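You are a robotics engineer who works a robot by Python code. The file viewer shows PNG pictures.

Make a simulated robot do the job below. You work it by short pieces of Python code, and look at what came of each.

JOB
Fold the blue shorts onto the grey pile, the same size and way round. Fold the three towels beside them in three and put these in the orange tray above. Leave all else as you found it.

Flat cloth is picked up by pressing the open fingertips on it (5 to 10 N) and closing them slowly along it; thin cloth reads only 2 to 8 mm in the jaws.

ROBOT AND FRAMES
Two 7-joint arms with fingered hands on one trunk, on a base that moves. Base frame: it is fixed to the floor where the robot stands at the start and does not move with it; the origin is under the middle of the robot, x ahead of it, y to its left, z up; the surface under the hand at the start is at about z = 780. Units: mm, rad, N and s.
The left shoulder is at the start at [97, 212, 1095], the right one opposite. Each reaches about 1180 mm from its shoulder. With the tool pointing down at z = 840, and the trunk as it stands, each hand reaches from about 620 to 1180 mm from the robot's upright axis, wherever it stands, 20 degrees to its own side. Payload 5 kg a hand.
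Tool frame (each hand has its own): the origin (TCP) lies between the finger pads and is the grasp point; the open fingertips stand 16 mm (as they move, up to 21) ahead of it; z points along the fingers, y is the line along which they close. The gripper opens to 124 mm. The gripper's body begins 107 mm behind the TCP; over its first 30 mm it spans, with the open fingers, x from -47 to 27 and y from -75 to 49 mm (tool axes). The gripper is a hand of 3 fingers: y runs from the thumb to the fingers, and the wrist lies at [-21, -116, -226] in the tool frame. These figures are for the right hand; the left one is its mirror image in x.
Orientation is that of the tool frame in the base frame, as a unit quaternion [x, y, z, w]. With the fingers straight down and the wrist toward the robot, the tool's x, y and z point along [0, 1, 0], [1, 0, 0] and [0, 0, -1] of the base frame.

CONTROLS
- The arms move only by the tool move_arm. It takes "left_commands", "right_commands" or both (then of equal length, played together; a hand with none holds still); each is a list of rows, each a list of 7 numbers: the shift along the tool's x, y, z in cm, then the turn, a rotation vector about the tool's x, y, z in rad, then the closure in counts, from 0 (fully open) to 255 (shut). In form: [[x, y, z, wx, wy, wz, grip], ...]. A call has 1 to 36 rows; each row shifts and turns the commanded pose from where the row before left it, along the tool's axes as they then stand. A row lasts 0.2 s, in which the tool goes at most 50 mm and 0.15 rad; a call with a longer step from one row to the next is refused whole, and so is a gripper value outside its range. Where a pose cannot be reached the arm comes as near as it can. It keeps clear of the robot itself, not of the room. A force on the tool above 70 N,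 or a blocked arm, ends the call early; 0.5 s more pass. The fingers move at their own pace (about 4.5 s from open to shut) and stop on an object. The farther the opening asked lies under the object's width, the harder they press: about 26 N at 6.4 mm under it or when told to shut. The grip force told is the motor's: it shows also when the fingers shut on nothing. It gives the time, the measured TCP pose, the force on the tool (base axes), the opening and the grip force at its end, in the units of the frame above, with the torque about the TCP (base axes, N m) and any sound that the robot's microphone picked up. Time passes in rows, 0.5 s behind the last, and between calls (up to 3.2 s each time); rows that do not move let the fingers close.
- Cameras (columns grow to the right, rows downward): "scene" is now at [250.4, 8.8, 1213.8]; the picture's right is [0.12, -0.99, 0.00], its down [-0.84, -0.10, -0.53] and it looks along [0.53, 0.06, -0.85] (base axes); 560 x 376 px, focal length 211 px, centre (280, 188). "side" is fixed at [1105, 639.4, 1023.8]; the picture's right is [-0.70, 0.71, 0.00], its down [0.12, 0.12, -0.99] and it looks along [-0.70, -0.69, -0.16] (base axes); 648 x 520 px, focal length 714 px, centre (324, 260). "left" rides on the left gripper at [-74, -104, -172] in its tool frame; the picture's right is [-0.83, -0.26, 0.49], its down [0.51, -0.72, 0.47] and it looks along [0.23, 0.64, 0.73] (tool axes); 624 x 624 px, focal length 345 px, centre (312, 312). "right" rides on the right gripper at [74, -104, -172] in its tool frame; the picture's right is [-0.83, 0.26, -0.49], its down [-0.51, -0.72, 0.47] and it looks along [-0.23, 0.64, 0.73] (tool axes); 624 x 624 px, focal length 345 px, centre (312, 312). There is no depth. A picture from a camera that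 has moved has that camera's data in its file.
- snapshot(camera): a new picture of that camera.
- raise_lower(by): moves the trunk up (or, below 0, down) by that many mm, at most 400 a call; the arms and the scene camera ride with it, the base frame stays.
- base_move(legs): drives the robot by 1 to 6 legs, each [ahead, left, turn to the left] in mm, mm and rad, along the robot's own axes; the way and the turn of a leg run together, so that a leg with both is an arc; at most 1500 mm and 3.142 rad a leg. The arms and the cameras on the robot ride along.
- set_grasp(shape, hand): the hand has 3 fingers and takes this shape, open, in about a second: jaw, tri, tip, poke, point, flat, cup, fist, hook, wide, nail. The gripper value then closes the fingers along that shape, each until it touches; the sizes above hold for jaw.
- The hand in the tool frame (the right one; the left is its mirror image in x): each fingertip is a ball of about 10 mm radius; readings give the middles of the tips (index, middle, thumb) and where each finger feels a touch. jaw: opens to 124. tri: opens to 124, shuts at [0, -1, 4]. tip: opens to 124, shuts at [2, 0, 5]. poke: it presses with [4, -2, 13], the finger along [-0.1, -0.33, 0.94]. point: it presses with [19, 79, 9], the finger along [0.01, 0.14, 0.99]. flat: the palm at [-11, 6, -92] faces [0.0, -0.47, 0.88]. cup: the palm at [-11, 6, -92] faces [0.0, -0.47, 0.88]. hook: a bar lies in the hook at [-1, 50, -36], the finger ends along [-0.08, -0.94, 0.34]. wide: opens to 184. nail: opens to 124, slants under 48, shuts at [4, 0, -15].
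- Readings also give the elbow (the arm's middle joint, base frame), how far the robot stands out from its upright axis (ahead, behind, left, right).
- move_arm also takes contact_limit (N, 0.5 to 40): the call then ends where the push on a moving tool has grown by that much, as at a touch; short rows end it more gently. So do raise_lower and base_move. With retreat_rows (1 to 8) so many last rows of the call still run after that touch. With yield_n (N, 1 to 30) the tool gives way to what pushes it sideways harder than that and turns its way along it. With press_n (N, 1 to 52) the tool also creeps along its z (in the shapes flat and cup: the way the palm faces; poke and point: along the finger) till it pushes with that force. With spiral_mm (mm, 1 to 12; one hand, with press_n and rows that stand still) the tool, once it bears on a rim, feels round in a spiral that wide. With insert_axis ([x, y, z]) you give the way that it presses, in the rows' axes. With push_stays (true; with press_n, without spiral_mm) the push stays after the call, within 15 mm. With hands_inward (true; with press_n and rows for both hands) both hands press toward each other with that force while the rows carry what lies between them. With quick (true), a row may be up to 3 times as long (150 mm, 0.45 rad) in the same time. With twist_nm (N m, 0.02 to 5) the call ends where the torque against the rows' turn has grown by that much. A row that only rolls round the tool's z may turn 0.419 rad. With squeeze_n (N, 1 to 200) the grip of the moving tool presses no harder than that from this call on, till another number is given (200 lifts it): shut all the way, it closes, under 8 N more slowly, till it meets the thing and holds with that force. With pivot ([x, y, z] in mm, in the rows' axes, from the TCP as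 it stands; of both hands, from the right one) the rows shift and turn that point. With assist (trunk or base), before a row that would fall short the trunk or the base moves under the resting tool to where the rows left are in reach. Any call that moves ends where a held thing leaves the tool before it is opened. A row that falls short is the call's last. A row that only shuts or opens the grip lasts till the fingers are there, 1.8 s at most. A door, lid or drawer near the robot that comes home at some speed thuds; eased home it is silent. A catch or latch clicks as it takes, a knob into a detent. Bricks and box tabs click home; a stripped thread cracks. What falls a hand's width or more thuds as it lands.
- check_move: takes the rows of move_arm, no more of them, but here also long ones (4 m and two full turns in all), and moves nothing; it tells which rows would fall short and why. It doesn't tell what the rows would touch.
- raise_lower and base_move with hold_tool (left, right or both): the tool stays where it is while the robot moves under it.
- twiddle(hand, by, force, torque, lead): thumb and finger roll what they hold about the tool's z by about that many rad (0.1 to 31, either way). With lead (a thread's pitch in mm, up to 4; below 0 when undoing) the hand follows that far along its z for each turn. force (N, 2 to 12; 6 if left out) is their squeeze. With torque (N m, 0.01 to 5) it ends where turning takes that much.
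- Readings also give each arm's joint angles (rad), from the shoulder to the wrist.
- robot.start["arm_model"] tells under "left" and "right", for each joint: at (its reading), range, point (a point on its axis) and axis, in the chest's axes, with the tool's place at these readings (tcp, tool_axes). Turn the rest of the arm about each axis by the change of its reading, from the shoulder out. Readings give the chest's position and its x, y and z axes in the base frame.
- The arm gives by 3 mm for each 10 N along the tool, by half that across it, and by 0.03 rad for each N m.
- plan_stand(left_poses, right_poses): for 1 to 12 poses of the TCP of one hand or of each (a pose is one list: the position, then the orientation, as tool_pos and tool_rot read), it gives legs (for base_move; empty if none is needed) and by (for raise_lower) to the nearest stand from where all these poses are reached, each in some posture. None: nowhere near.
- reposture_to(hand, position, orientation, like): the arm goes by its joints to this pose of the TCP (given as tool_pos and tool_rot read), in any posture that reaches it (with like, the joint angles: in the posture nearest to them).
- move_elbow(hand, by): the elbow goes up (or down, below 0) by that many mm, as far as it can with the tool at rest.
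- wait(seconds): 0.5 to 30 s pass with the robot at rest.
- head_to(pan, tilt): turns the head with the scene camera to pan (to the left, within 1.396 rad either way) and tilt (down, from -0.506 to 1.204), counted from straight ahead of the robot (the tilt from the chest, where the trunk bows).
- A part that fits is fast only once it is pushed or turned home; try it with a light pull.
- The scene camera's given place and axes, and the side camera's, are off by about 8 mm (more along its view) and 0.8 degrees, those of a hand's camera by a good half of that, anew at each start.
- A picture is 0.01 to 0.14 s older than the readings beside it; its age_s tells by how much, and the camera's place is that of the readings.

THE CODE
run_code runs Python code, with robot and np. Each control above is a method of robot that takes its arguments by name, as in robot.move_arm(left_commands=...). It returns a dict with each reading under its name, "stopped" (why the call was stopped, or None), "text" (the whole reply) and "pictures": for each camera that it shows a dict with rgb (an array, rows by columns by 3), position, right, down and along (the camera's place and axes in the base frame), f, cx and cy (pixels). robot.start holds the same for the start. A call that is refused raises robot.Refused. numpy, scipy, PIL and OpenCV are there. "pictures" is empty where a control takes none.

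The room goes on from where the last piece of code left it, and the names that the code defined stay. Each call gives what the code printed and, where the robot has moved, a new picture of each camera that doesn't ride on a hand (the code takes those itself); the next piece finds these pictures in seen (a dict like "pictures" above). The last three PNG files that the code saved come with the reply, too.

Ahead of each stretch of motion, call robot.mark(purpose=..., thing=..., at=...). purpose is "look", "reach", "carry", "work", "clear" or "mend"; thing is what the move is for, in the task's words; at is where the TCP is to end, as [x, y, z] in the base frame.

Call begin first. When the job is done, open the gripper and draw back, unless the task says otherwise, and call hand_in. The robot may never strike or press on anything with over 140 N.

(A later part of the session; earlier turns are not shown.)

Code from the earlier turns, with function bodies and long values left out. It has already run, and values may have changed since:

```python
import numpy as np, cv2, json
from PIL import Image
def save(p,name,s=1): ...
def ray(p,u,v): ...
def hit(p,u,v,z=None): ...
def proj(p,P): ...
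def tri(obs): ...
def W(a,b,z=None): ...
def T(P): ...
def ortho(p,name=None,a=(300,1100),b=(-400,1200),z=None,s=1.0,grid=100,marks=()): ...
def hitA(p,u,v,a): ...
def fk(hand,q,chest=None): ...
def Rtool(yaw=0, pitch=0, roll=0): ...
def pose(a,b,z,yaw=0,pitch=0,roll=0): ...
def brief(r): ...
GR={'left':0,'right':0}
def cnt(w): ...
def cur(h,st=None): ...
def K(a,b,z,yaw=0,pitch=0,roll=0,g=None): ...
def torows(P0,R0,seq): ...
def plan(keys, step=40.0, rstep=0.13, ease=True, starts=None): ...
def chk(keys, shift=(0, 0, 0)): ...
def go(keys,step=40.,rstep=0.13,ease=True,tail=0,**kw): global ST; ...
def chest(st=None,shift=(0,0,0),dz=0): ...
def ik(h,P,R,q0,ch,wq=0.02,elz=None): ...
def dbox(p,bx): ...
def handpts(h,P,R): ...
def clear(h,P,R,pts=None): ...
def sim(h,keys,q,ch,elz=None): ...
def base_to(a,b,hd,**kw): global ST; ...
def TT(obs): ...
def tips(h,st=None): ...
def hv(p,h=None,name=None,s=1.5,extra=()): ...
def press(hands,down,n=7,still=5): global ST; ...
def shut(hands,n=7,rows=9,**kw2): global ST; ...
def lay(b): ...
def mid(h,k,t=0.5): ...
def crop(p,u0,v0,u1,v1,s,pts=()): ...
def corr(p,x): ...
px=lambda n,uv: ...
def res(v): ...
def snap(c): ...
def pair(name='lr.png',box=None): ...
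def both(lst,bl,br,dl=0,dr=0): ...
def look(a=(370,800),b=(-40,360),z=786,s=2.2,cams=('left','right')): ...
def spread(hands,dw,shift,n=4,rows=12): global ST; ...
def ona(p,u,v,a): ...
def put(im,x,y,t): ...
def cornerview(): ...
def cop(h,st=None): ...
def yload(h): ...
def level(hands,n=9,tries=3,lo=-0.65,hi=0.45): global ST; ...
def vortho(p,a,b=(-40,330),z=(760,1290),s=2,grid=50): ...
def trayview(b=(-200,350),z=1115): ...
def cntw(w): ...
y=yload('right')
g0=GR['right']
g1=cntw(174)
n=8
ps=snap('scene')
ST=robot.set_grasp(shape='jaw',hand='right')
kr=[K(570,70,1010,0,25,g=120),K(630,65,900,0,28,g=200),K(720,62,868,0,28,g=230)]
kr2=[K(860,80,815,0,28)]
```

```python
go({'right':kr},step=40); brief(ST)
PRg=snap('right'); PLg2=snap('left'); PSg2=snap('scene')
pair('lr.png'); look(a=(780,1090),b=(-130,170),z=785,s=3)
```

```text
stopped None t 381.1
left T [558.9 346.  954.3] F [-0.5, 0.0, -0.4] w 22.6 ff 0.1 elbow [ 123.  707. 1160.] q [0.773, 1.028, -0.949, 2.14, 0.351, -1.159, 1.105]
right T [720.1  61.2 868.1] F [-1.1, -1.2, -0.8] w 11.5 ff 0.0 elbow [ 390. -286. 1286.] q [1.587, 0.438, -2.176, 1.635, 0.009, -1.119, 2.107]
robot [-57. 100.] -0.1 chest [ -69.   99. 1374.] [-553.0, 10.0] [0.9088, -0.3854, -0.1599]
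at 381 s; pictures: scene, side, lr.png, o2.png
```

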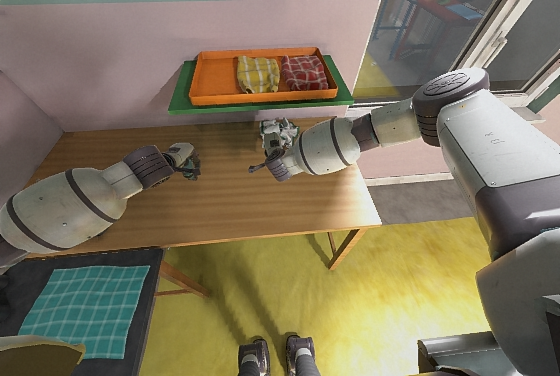

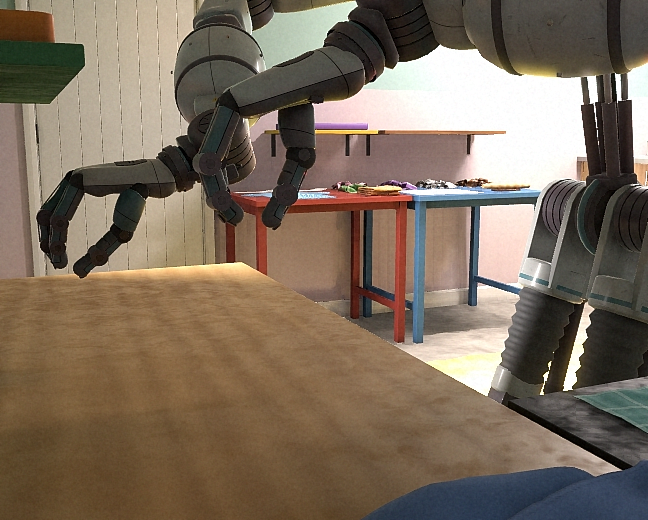

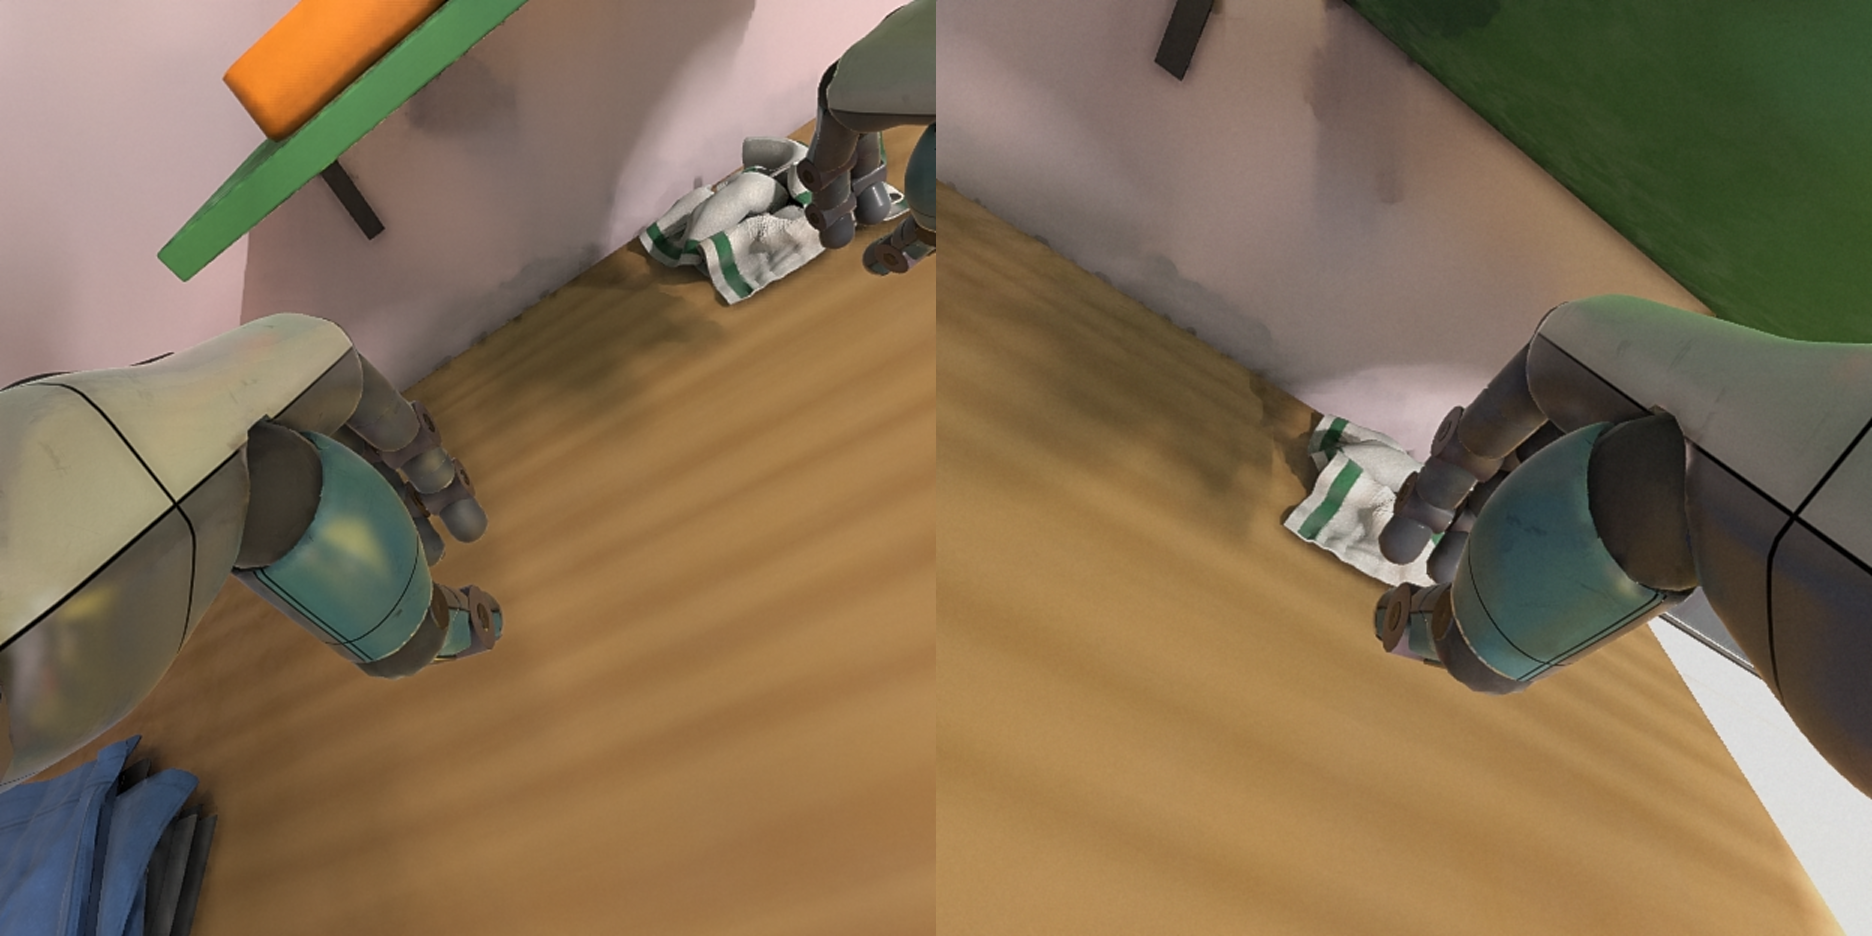

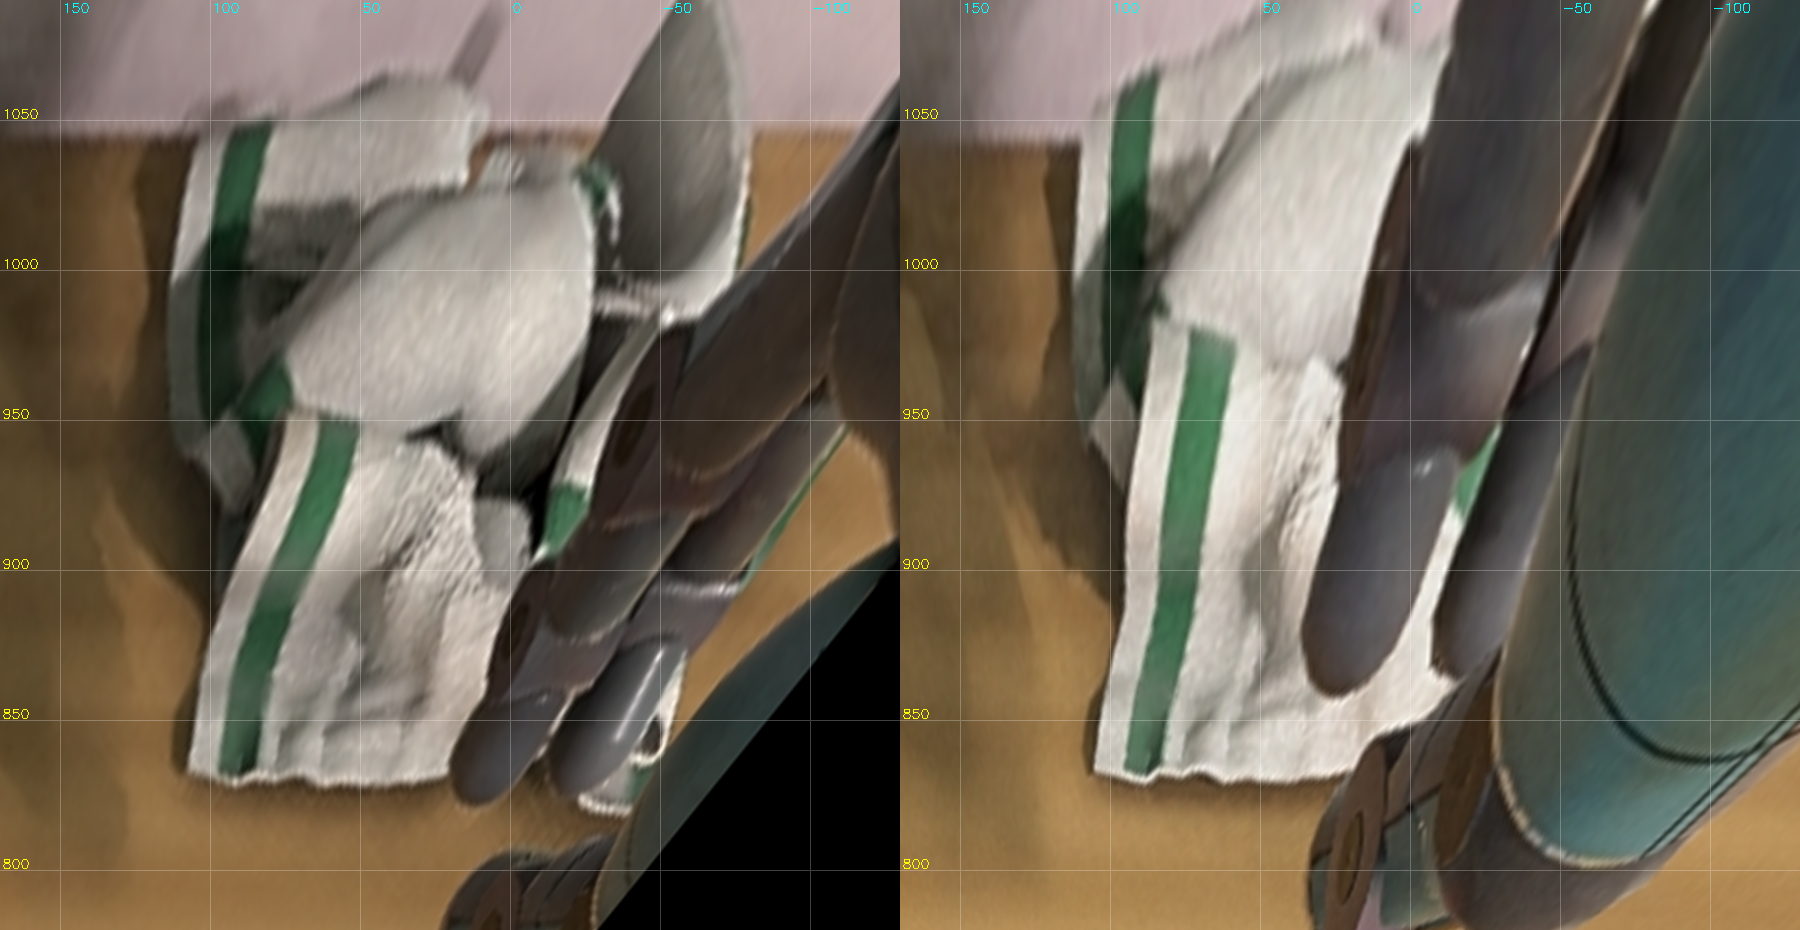

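```python
from scipy.interpolate import CubicSpline
pts=np.array([(850,82),(760,125),(660,150),(575,122),(515,55),(485,-15)],float)
s=np.r_[0,np.cumsum(np.linalg.norm(np.diff(pts,axis=0),axis=1))]; cs=CubicSpline(s,pts); ss=np.arange(0,s[-1],2.)
for Lr in (110,140,180):
    th=np.radians(139); out=[]
    for i in range(1,len(ss)):
        d=cs(ss[i])-cs(ss[i-1]); th+=(-np.sin(th)*d[0]+np.cos(th)*d[1])/Lr
        if i%35==0 or i==len(ss)-1: out.append((tuple(cs(ss[i]).round(0).tolist()),round(np.degrees(th)-139)))
    print(Lr,out)
kd=[K(p[0]+12,p[1],803,0,28) for p in pts]
sim('right',kd,ST['right_joint angles'],chest()); print(chk({'right':kd}))
```

```text
110 [((788.0, 112.0), 7), ((722.0, 140.0), 12), ((653.0, 150.0), 23), ((586.0, 129.0), 40), ((533.0, 82.0), 60), ((498.0, 21.0), 79), ((485.0, -15.0), 88)]
140 [((788.0, 112.0), 6), ((722.0, 140.0), 11), ((653.0, 150.0), 20), ((586.0, 129.0), 35), ((533.0, 82.0), 53), ((498.0, 21.0), 71), ((485.0, -15.0), 80)]
180 [((788.0, 112.0), 5), ((722.0, 140.0), 9), ((653.0, 150.0), 17), ((586.0, 129.0), 30), ((533.0, 82.0), 46), ((498.0, 21.0), 62), ((485.0, -15.0), 71)]
right [862.  82. 803.] err 0.0 0.0 q [ 1.46  0.21 -2.15  1.02  0.04 -0.76  2.11] elbow [ 403. -180. 1223.] clear shelf,table (73, 53)
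right [772. 125. 803.] err 0.0 0.0 q [ 1.47  0.25 -2.15  1.31  0.02 -1.01  2.13] elbow [ 402. -198. 1229.] clear shelf,table (131, 53)
right [672. 150. 803.] err 0.0 0.0 q [ 1.46  0.27 -2.17  1.55 -0.02 -1.24  2.15] elbow [ 398. -211. 1224.] clear shelf,table (147, 53)
right [587. 122. 803.] err 0.0 0.0 q [ 1.44  0.35 -2.21  1.77 -0.08 -1.4   2.18] elbow [ 386. -249. 1220.] clear shelf,table (190, 53)
right [527.  55. 803.] err 0.0 0.0 q [ 1.44  0.48 -2.28  1.94 -0.19 -1.48  2.22] elbow [ 364. -309. 1225.] clear shelf,table (229, 53)
right [497. -15. 803.] err 0.0 0.0 q [ 1.46  0.62 -2.36  2.03 -0.29 -1.47  2.26] elbow [ 336. -367. 1239.] clear shelf,table (248, 53)
every row is in reach
right fingertips at the last pose, as now bent (base frame): [[470.0, -208.0, 805.0], [461.0, -231.0, 805.0], [440.0, -205.0, 792.0]]
at 381 s; pictures: scene, side
```

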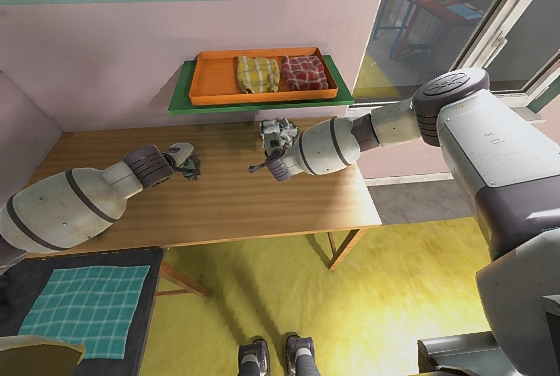

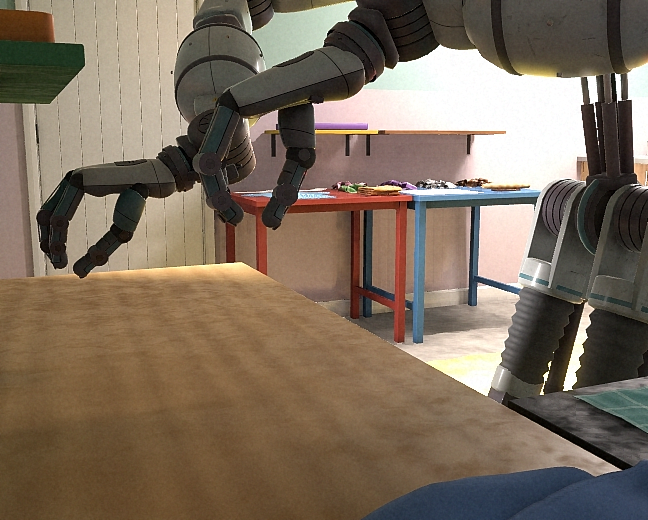

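```python
go({'right':[K(820,78,840,0,28),K(862,82,812,0,28)]},step=30)
ax=[0,-float(np.sin(np.radians(28))),float(np.cos(np.radians(28)))]
g=GR['right']
ST=robot.move_arm(right_commands=[[0,0.35*ax[1],0.35*ax[2],0,0,0,g]]*2+[[0,0,0,0,0,0,g]]*3,press_n=5,insert_axis=ax)
brief(ST); print([T(t).round(0) for t in tips('right')],cop('right'))
pair('lr.png')
```

```text
stopped None t 384.9
left T [558.5 346.  954.2] F [-0.2, 0.2, 0.0] w 22.6 ff 0.1 elbow [ 123.  707. 1159.] q [0.773, 1.028, -0.949, 2.14, 0.351, -1.161, 1.105]
right T [862.1  82.3 801.1] F [-1.1, -1.0, 2.3] w 12.2 ff 5.5 elbow [ 400. -183. 1213.] q [1.433, 0.216, -2.103, 1.016, 0.01, -0.766, 2.084]
robot [-57. 100.] -0.1 chest [ -69.   99. 1374.] [-553.0, 10.0] [0.9087, -0.3853, -0.1606]
[array([876.,  91., 805.]), array([877.,  67., 804.]), array([851.,  83., 792.])] ('F tool', array([-1.4,  0.5, -2.3]), 'M', array([ 0.015,  0.214, -0.112]), 'y of load', np.float64(-6.3), 'x', np.float64(92.3), None)
at 385 s; pictures: scene, side, lr.png
```

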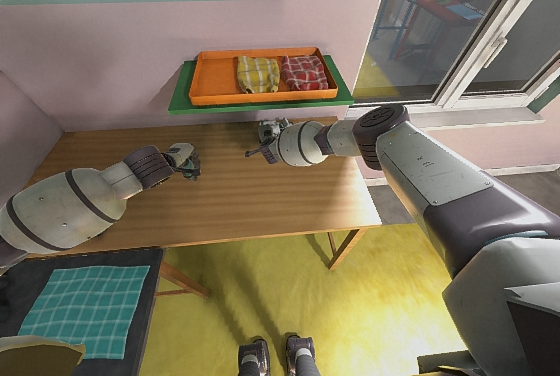

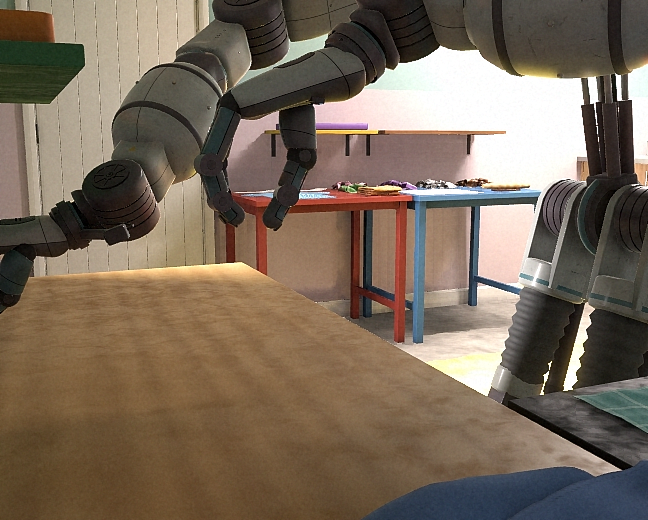

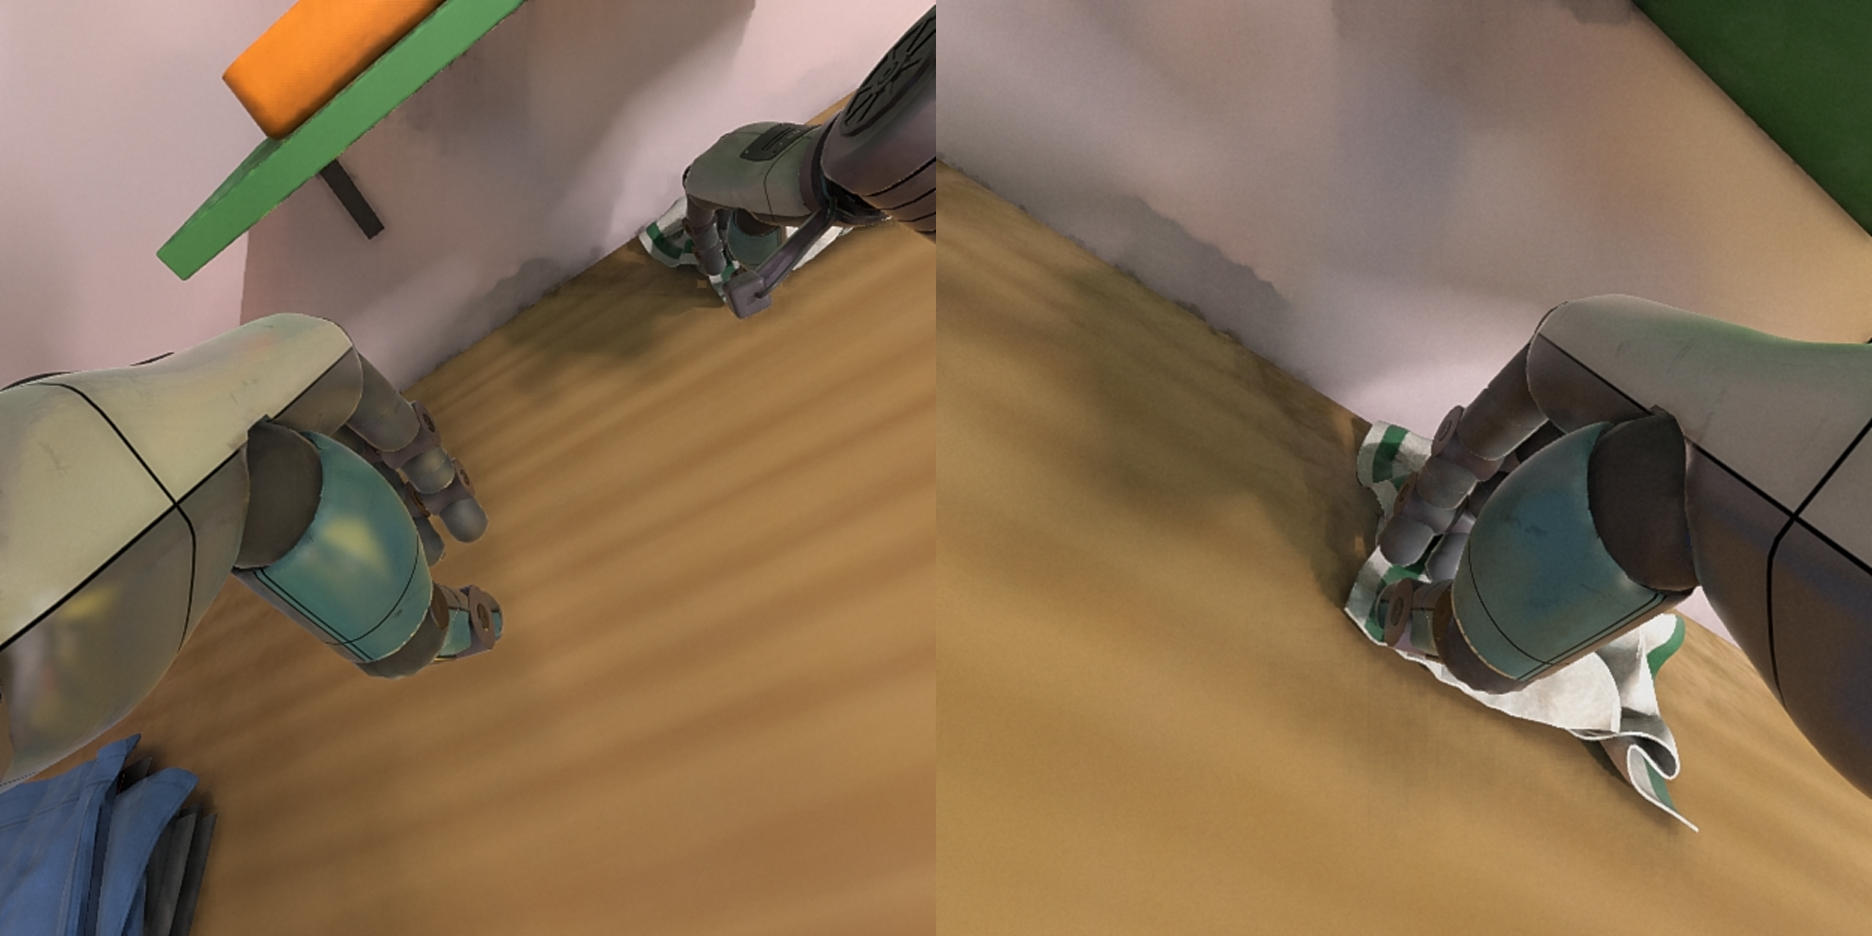

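```python
robot.mark(purpose='work',thing='slide the green-striped towel out from under the shelf',at=list(map(float,W(495,-5,801))))
def Kth(a,b,yaw,z=801): return K(a+11*np.cos(np.radians(yaw)),b+11*np.sin(np.radians(yaw)),z,yaw,28)
go({'right':[Kth(760,125,8),Kth(660,150,22)]},step=18,press_n=5,insert_axis=ax)
brief(ST)
pair('lr.png'); ps=snap('scene'); ortho(ps,'o.png',a=(500,1060),b=(-150,330),z=790,s=1.8,grid=50)
```

```text
STOPPED stopped in row 4 (right hand): the held thing left the tool; the commanded pose is now the measured one
off right 186.6 0.361
stopped stopped in row 4 (right hand): the held thing left the tool; the commanded pose is now the measured one t 386.2
left T [558.6 346.4 954.5] F [0.2, 0.1, -0.1] w 22.6 ff 0.0 elbow [ 123.  706. 1160.] q [0.773, 1.028, -0.949, 2.14, 0.351, -1.159, 1.105]
right T [846.4  92.7 801.9] F [-0.7, -0.5, 7.3] w 13.3 ff 0.1 elbow [ 397. -193. 1212.] q [1.428, 0.237, -2.084, 1.075, -0.024, -0.792, 2.077]
robot [-57. 100.] -0.1 chest [ -69.  100. 1374.] [-553.0, 10.0] [0.9088, -0.3853, -0.1599]
at 386 s; pictures: scene, side, lr.png, o.png
```

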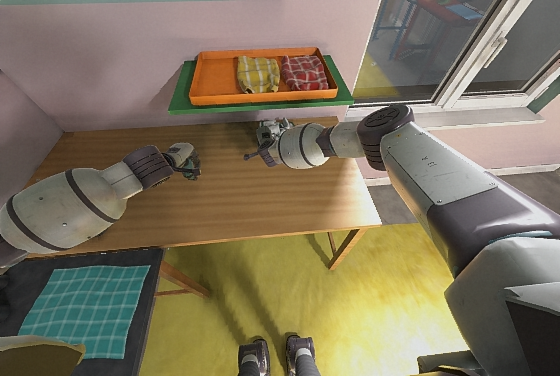

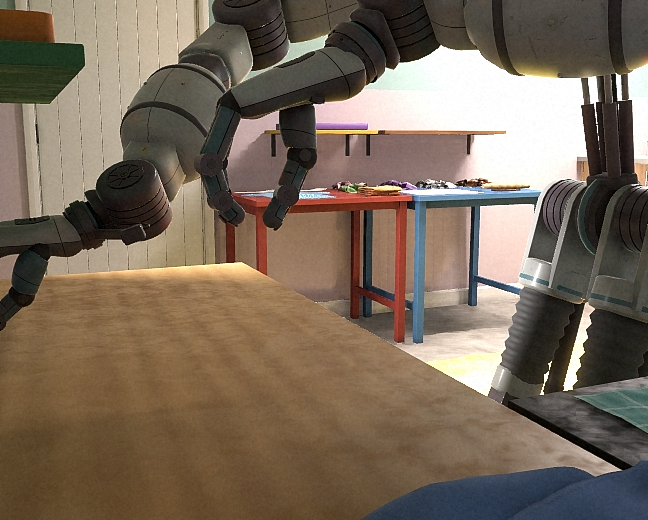

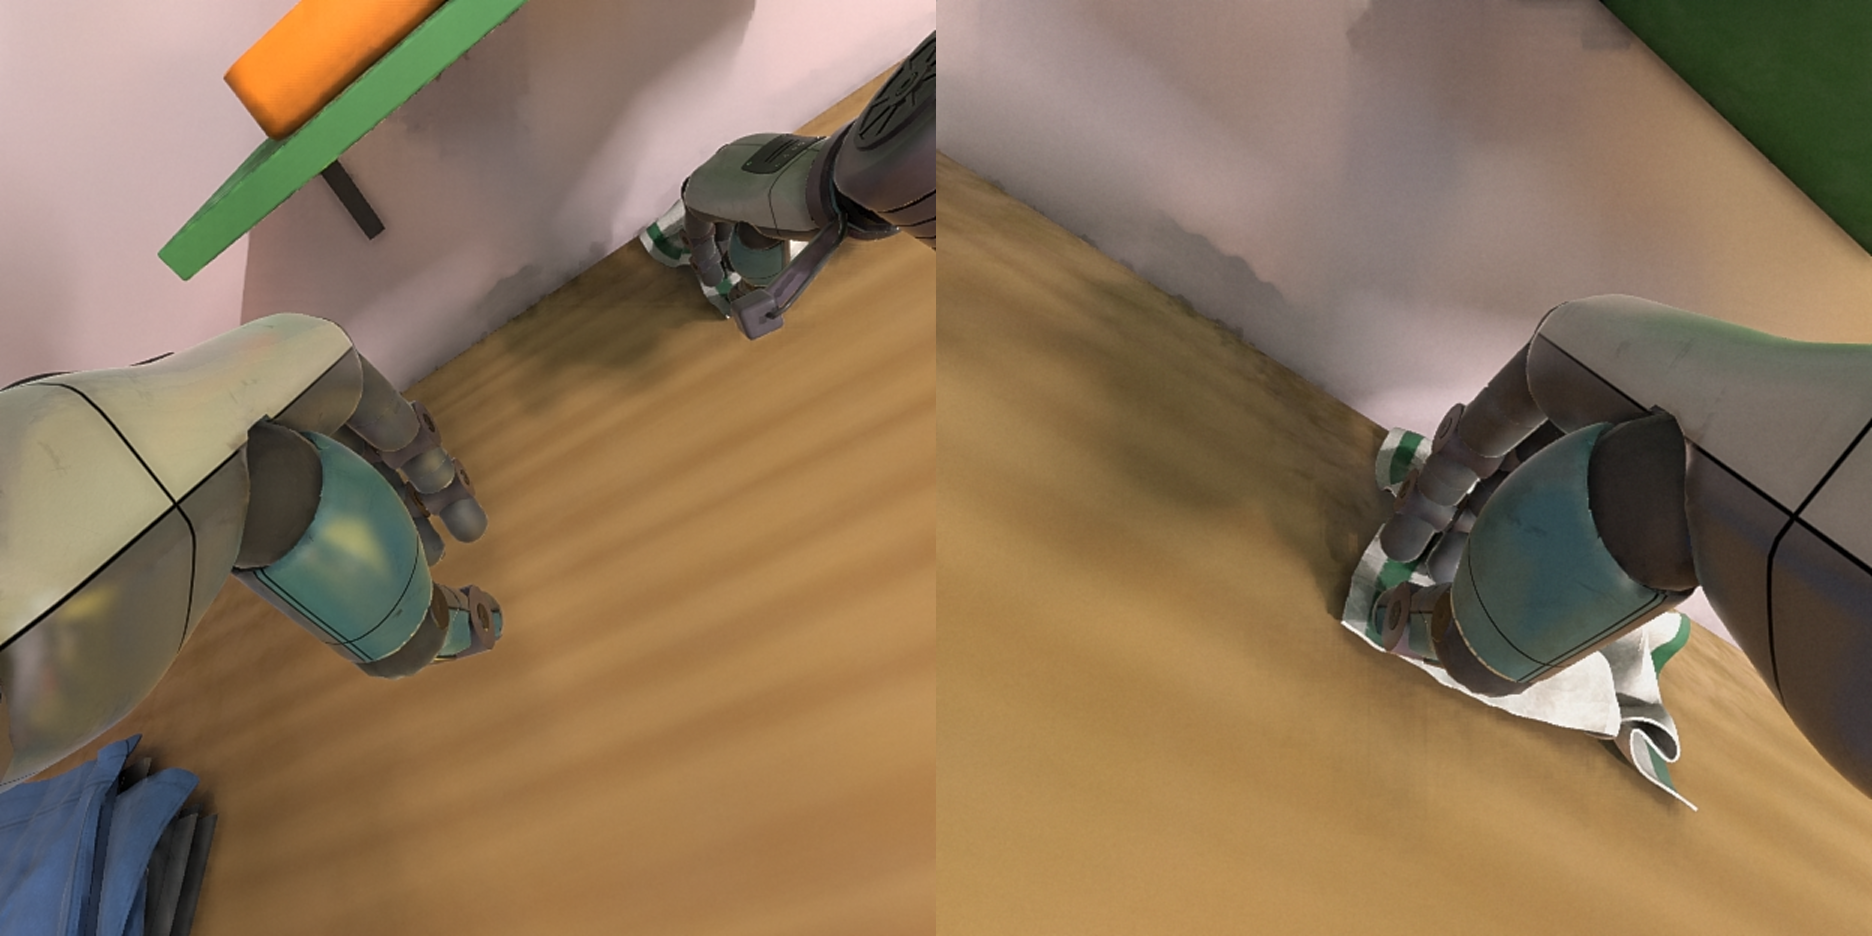

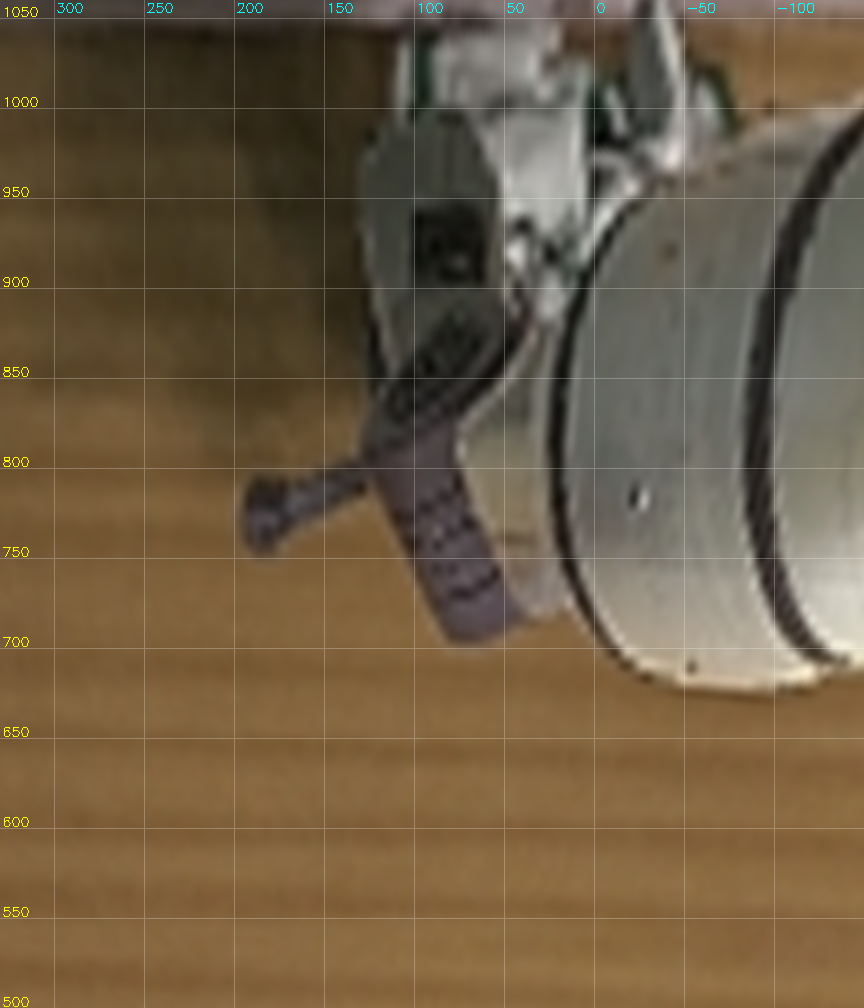

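```python
go({'right':[Kth(760,125,8,802),Kth(660,150,22,802)]},step=18,press_n=5,insert_axis=ax)
brief(ST)
pair('lr.png'); ps=snap('scene'); ortho(ps,'o.png',a=(500,1060),b=(-150,330),z=790,s=1.8,grid=50)
```

```text
stopped None t 389.4
left T [559.1 346.  954.6] F [-0.2, -0.1, 0.0] w 22.6 ff 0.1 elbow [ 123.  706. 1160.] q [0.775, 1.028, -0.949, 2.14, 0.351, -1.161, 1.105]
right T [671.  153.  803.6] F [0.7, -2.8, 4.4] w 14.1 ff 0.2 elbow [ 370. -283. 1207.] q [1.396, 0.436, -2.056, 1.573, -0.302, -0.833, 1.995]
robot [-57. 100.] -0.1 chest [ -69.   99. 1374.] [-553.0, 10.0] [0.9087, -0.3853, -0.1608]
at 389 s; pictures: scene, side, lr.png, o.png
```

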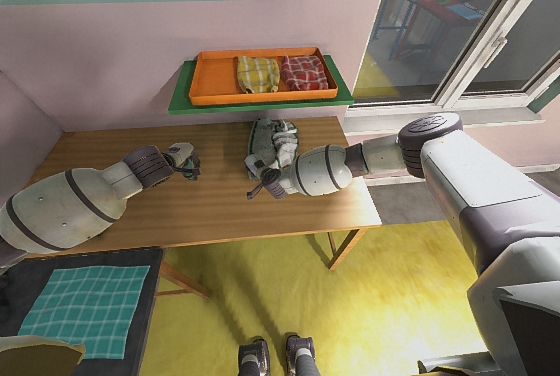

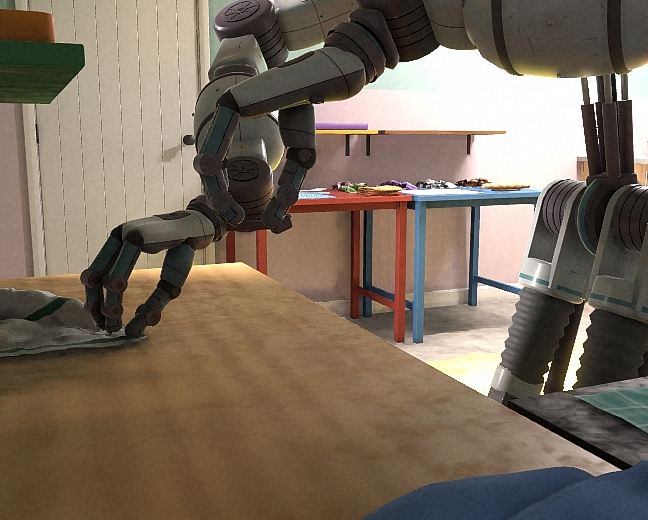

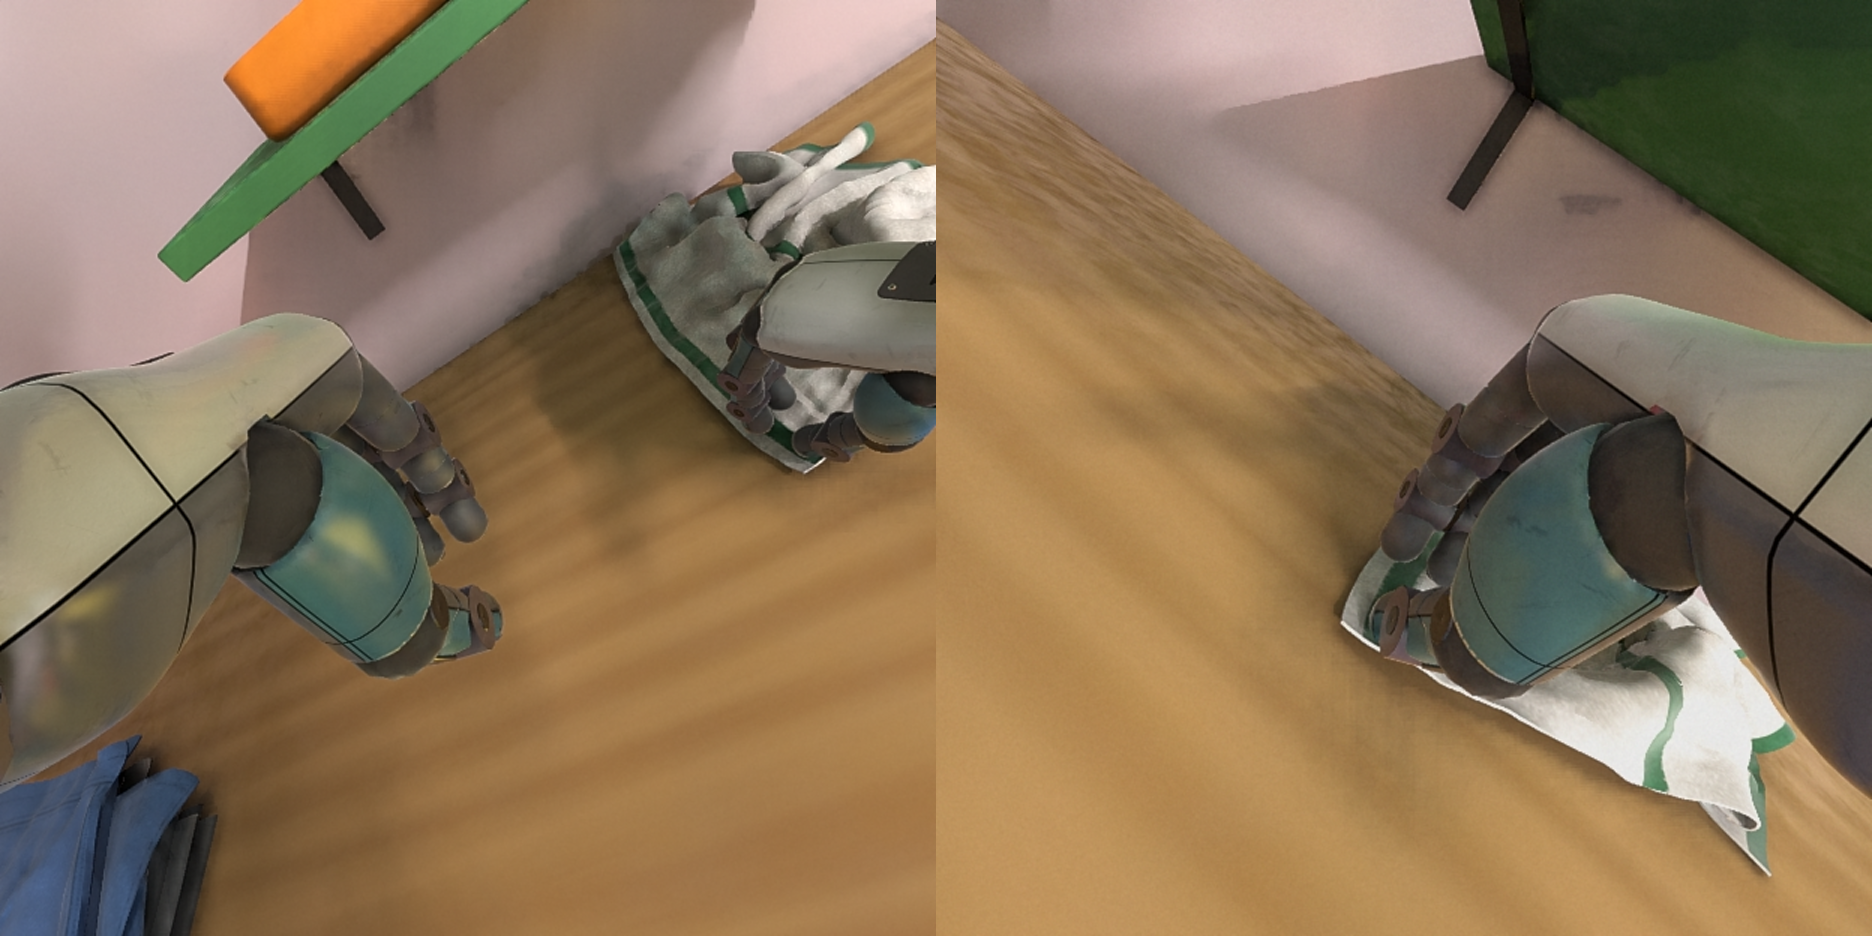

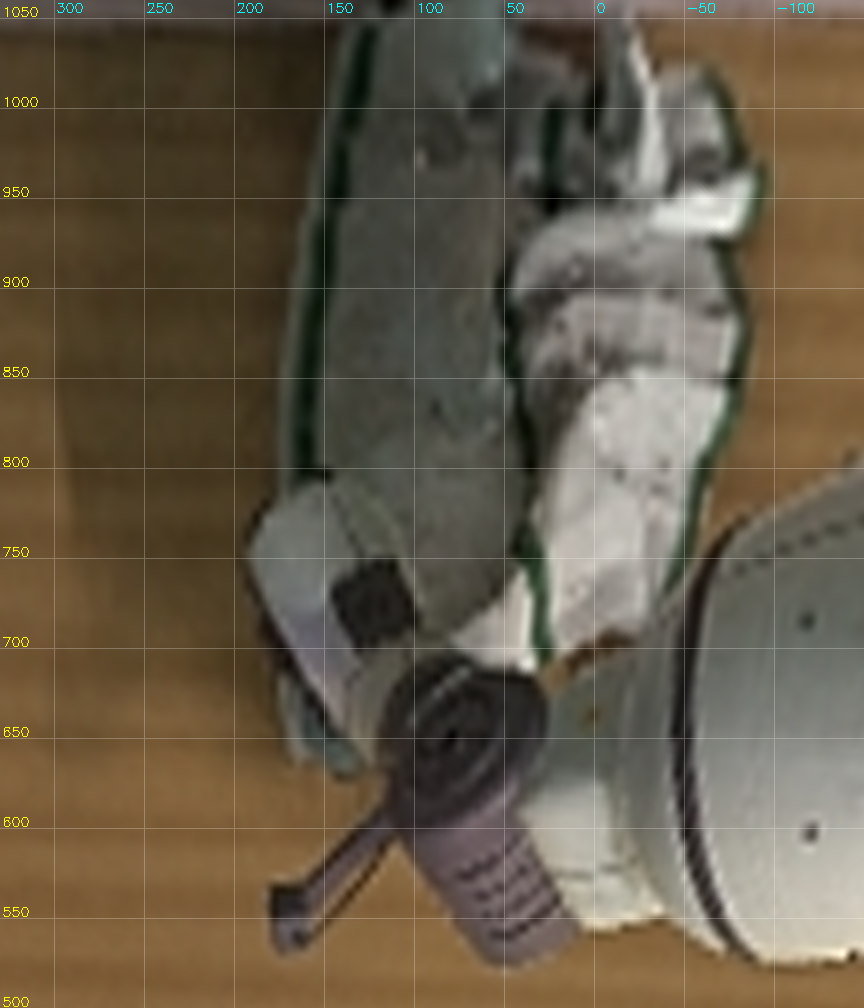

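```python
PRg=snap('right'); PLg2=snap('left'); PSg2=snap('scene')
a=ortho(PRg,None,a=(580,900),b=(-140,220),z=783,s=2.6,grid=50); b=crop(PRg,420,390,624,610,4)
im=np.zeros((900,1780,3),np.uint8); put(im,0,0,a); put(im,950,0,b); Image.fromarray(im).save('c.png')
Image.fromarray(crop(PSg2,230,110,330,200,10)).save('s.png')
```

```text
at 389 s; pictures: c.png, s.png
```

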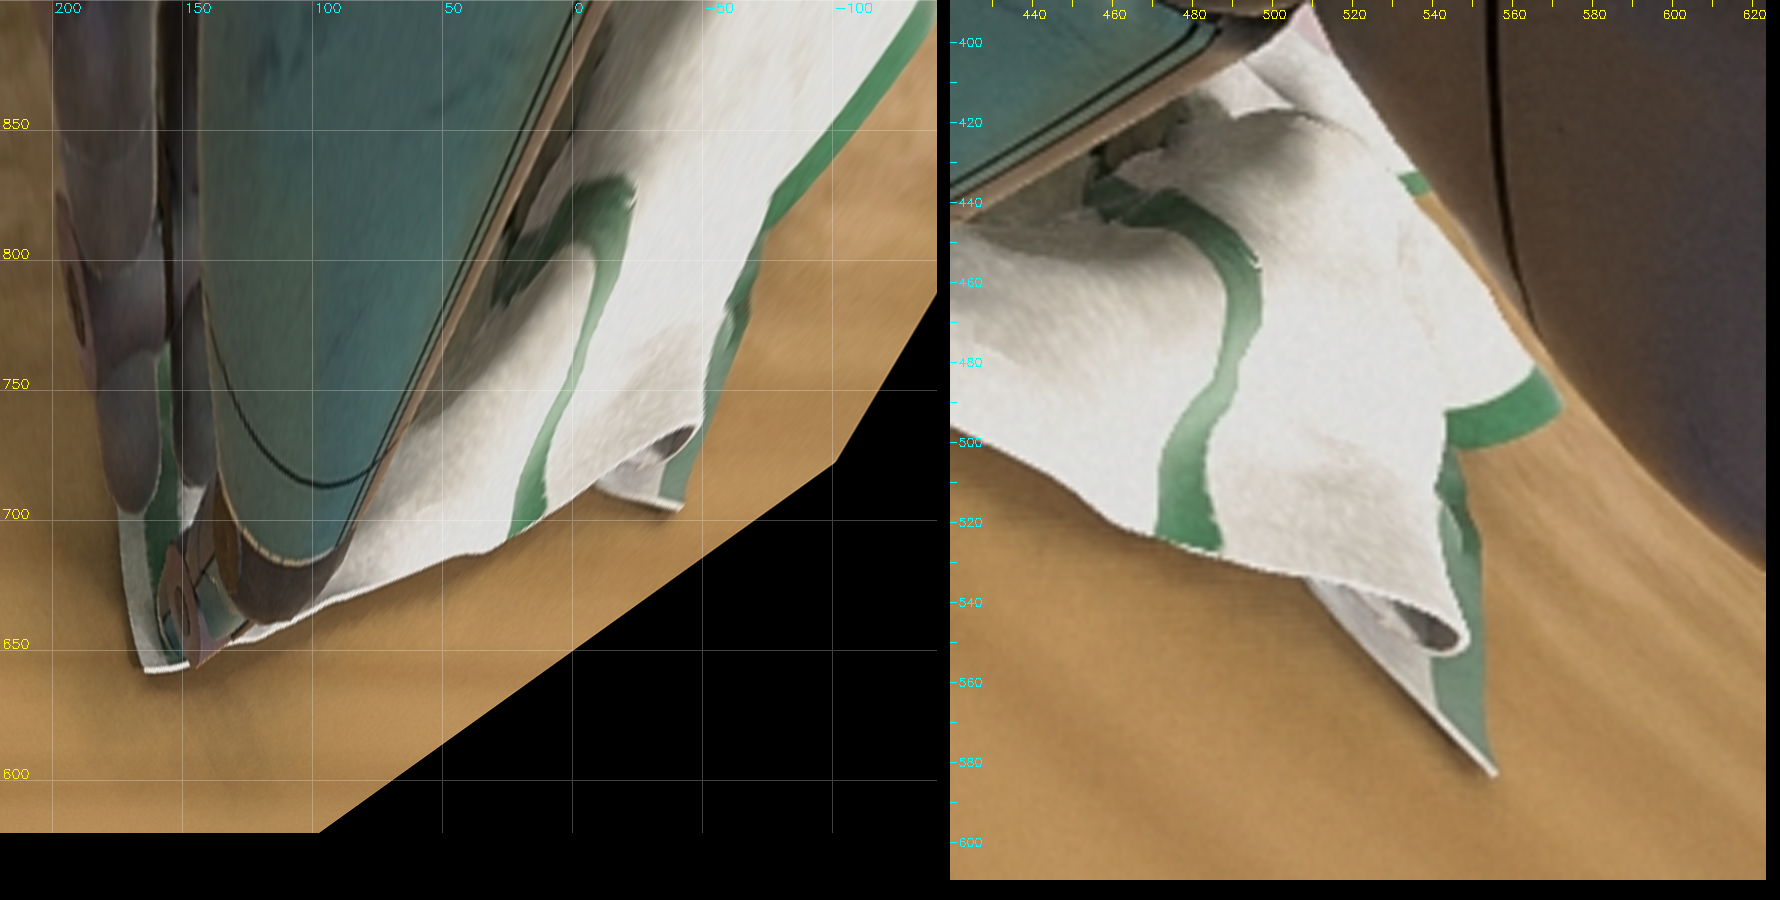

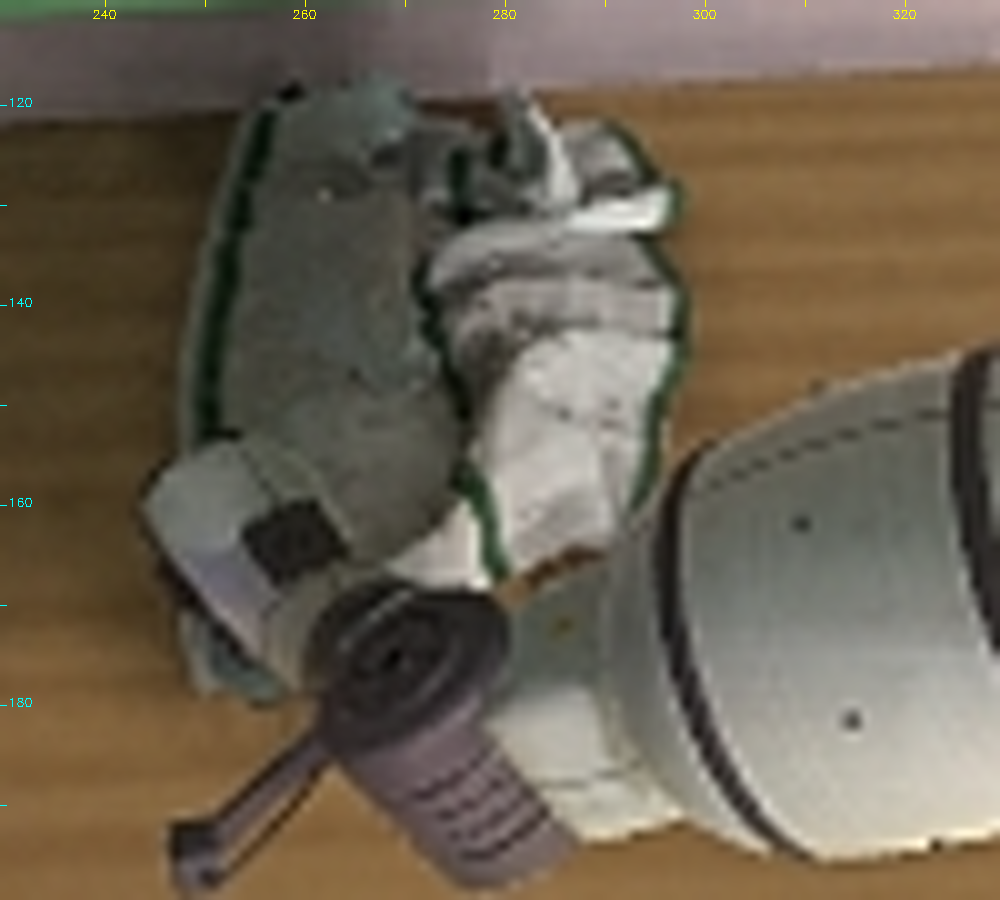

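```python
robot.mark(purpose='work',thing='slide the green-striped towel out and draw its near edge open',at=list(map(float,W(630,225,803))))
go({'right':[Kth(618,222,16,803)]},step=14,press_n=5,insert_axis=ax)
brief(ST)
pr=snap('right'); pl=snap('left')
a=ortho(pr,None,a=(560,900),b=(-140,290),z=783,s=2.2,grid=50); b=ortho(pl,None,a=(560,900),b=(-140,290),z=783,s=2.2,grid=50)
Image.fromarray(np.hstack([b,a])).save('c.png'); pair('lr.png')
```

```text
stopped None t 391.4
left T [558.9 345.9 954.8] F [0.0, -0.4, 0.0] w 22.6 ff 0.0 elbow [ 123.  706. 1160.] q [0.775, 1.028, -0.949, 2.14, 0.351, -1.161, 1.105]
right T [628.8 224.1 803.7] F [-1.2, -3.3, 5.5] w 12.2 ff 0.2 elbow [ 372. -231. 1172.] q [1.323, 0.323, -1.988, 1.604, -0.213, -1.066, 1.918]
robot [-57. 100.] -0.1 chest [ -69.   99. 1374.] [-553.0, 10.0] [0.9087, -0.3854, -0.1604]
at 391 s; pictures: scene, side, c.png, lr.png
```

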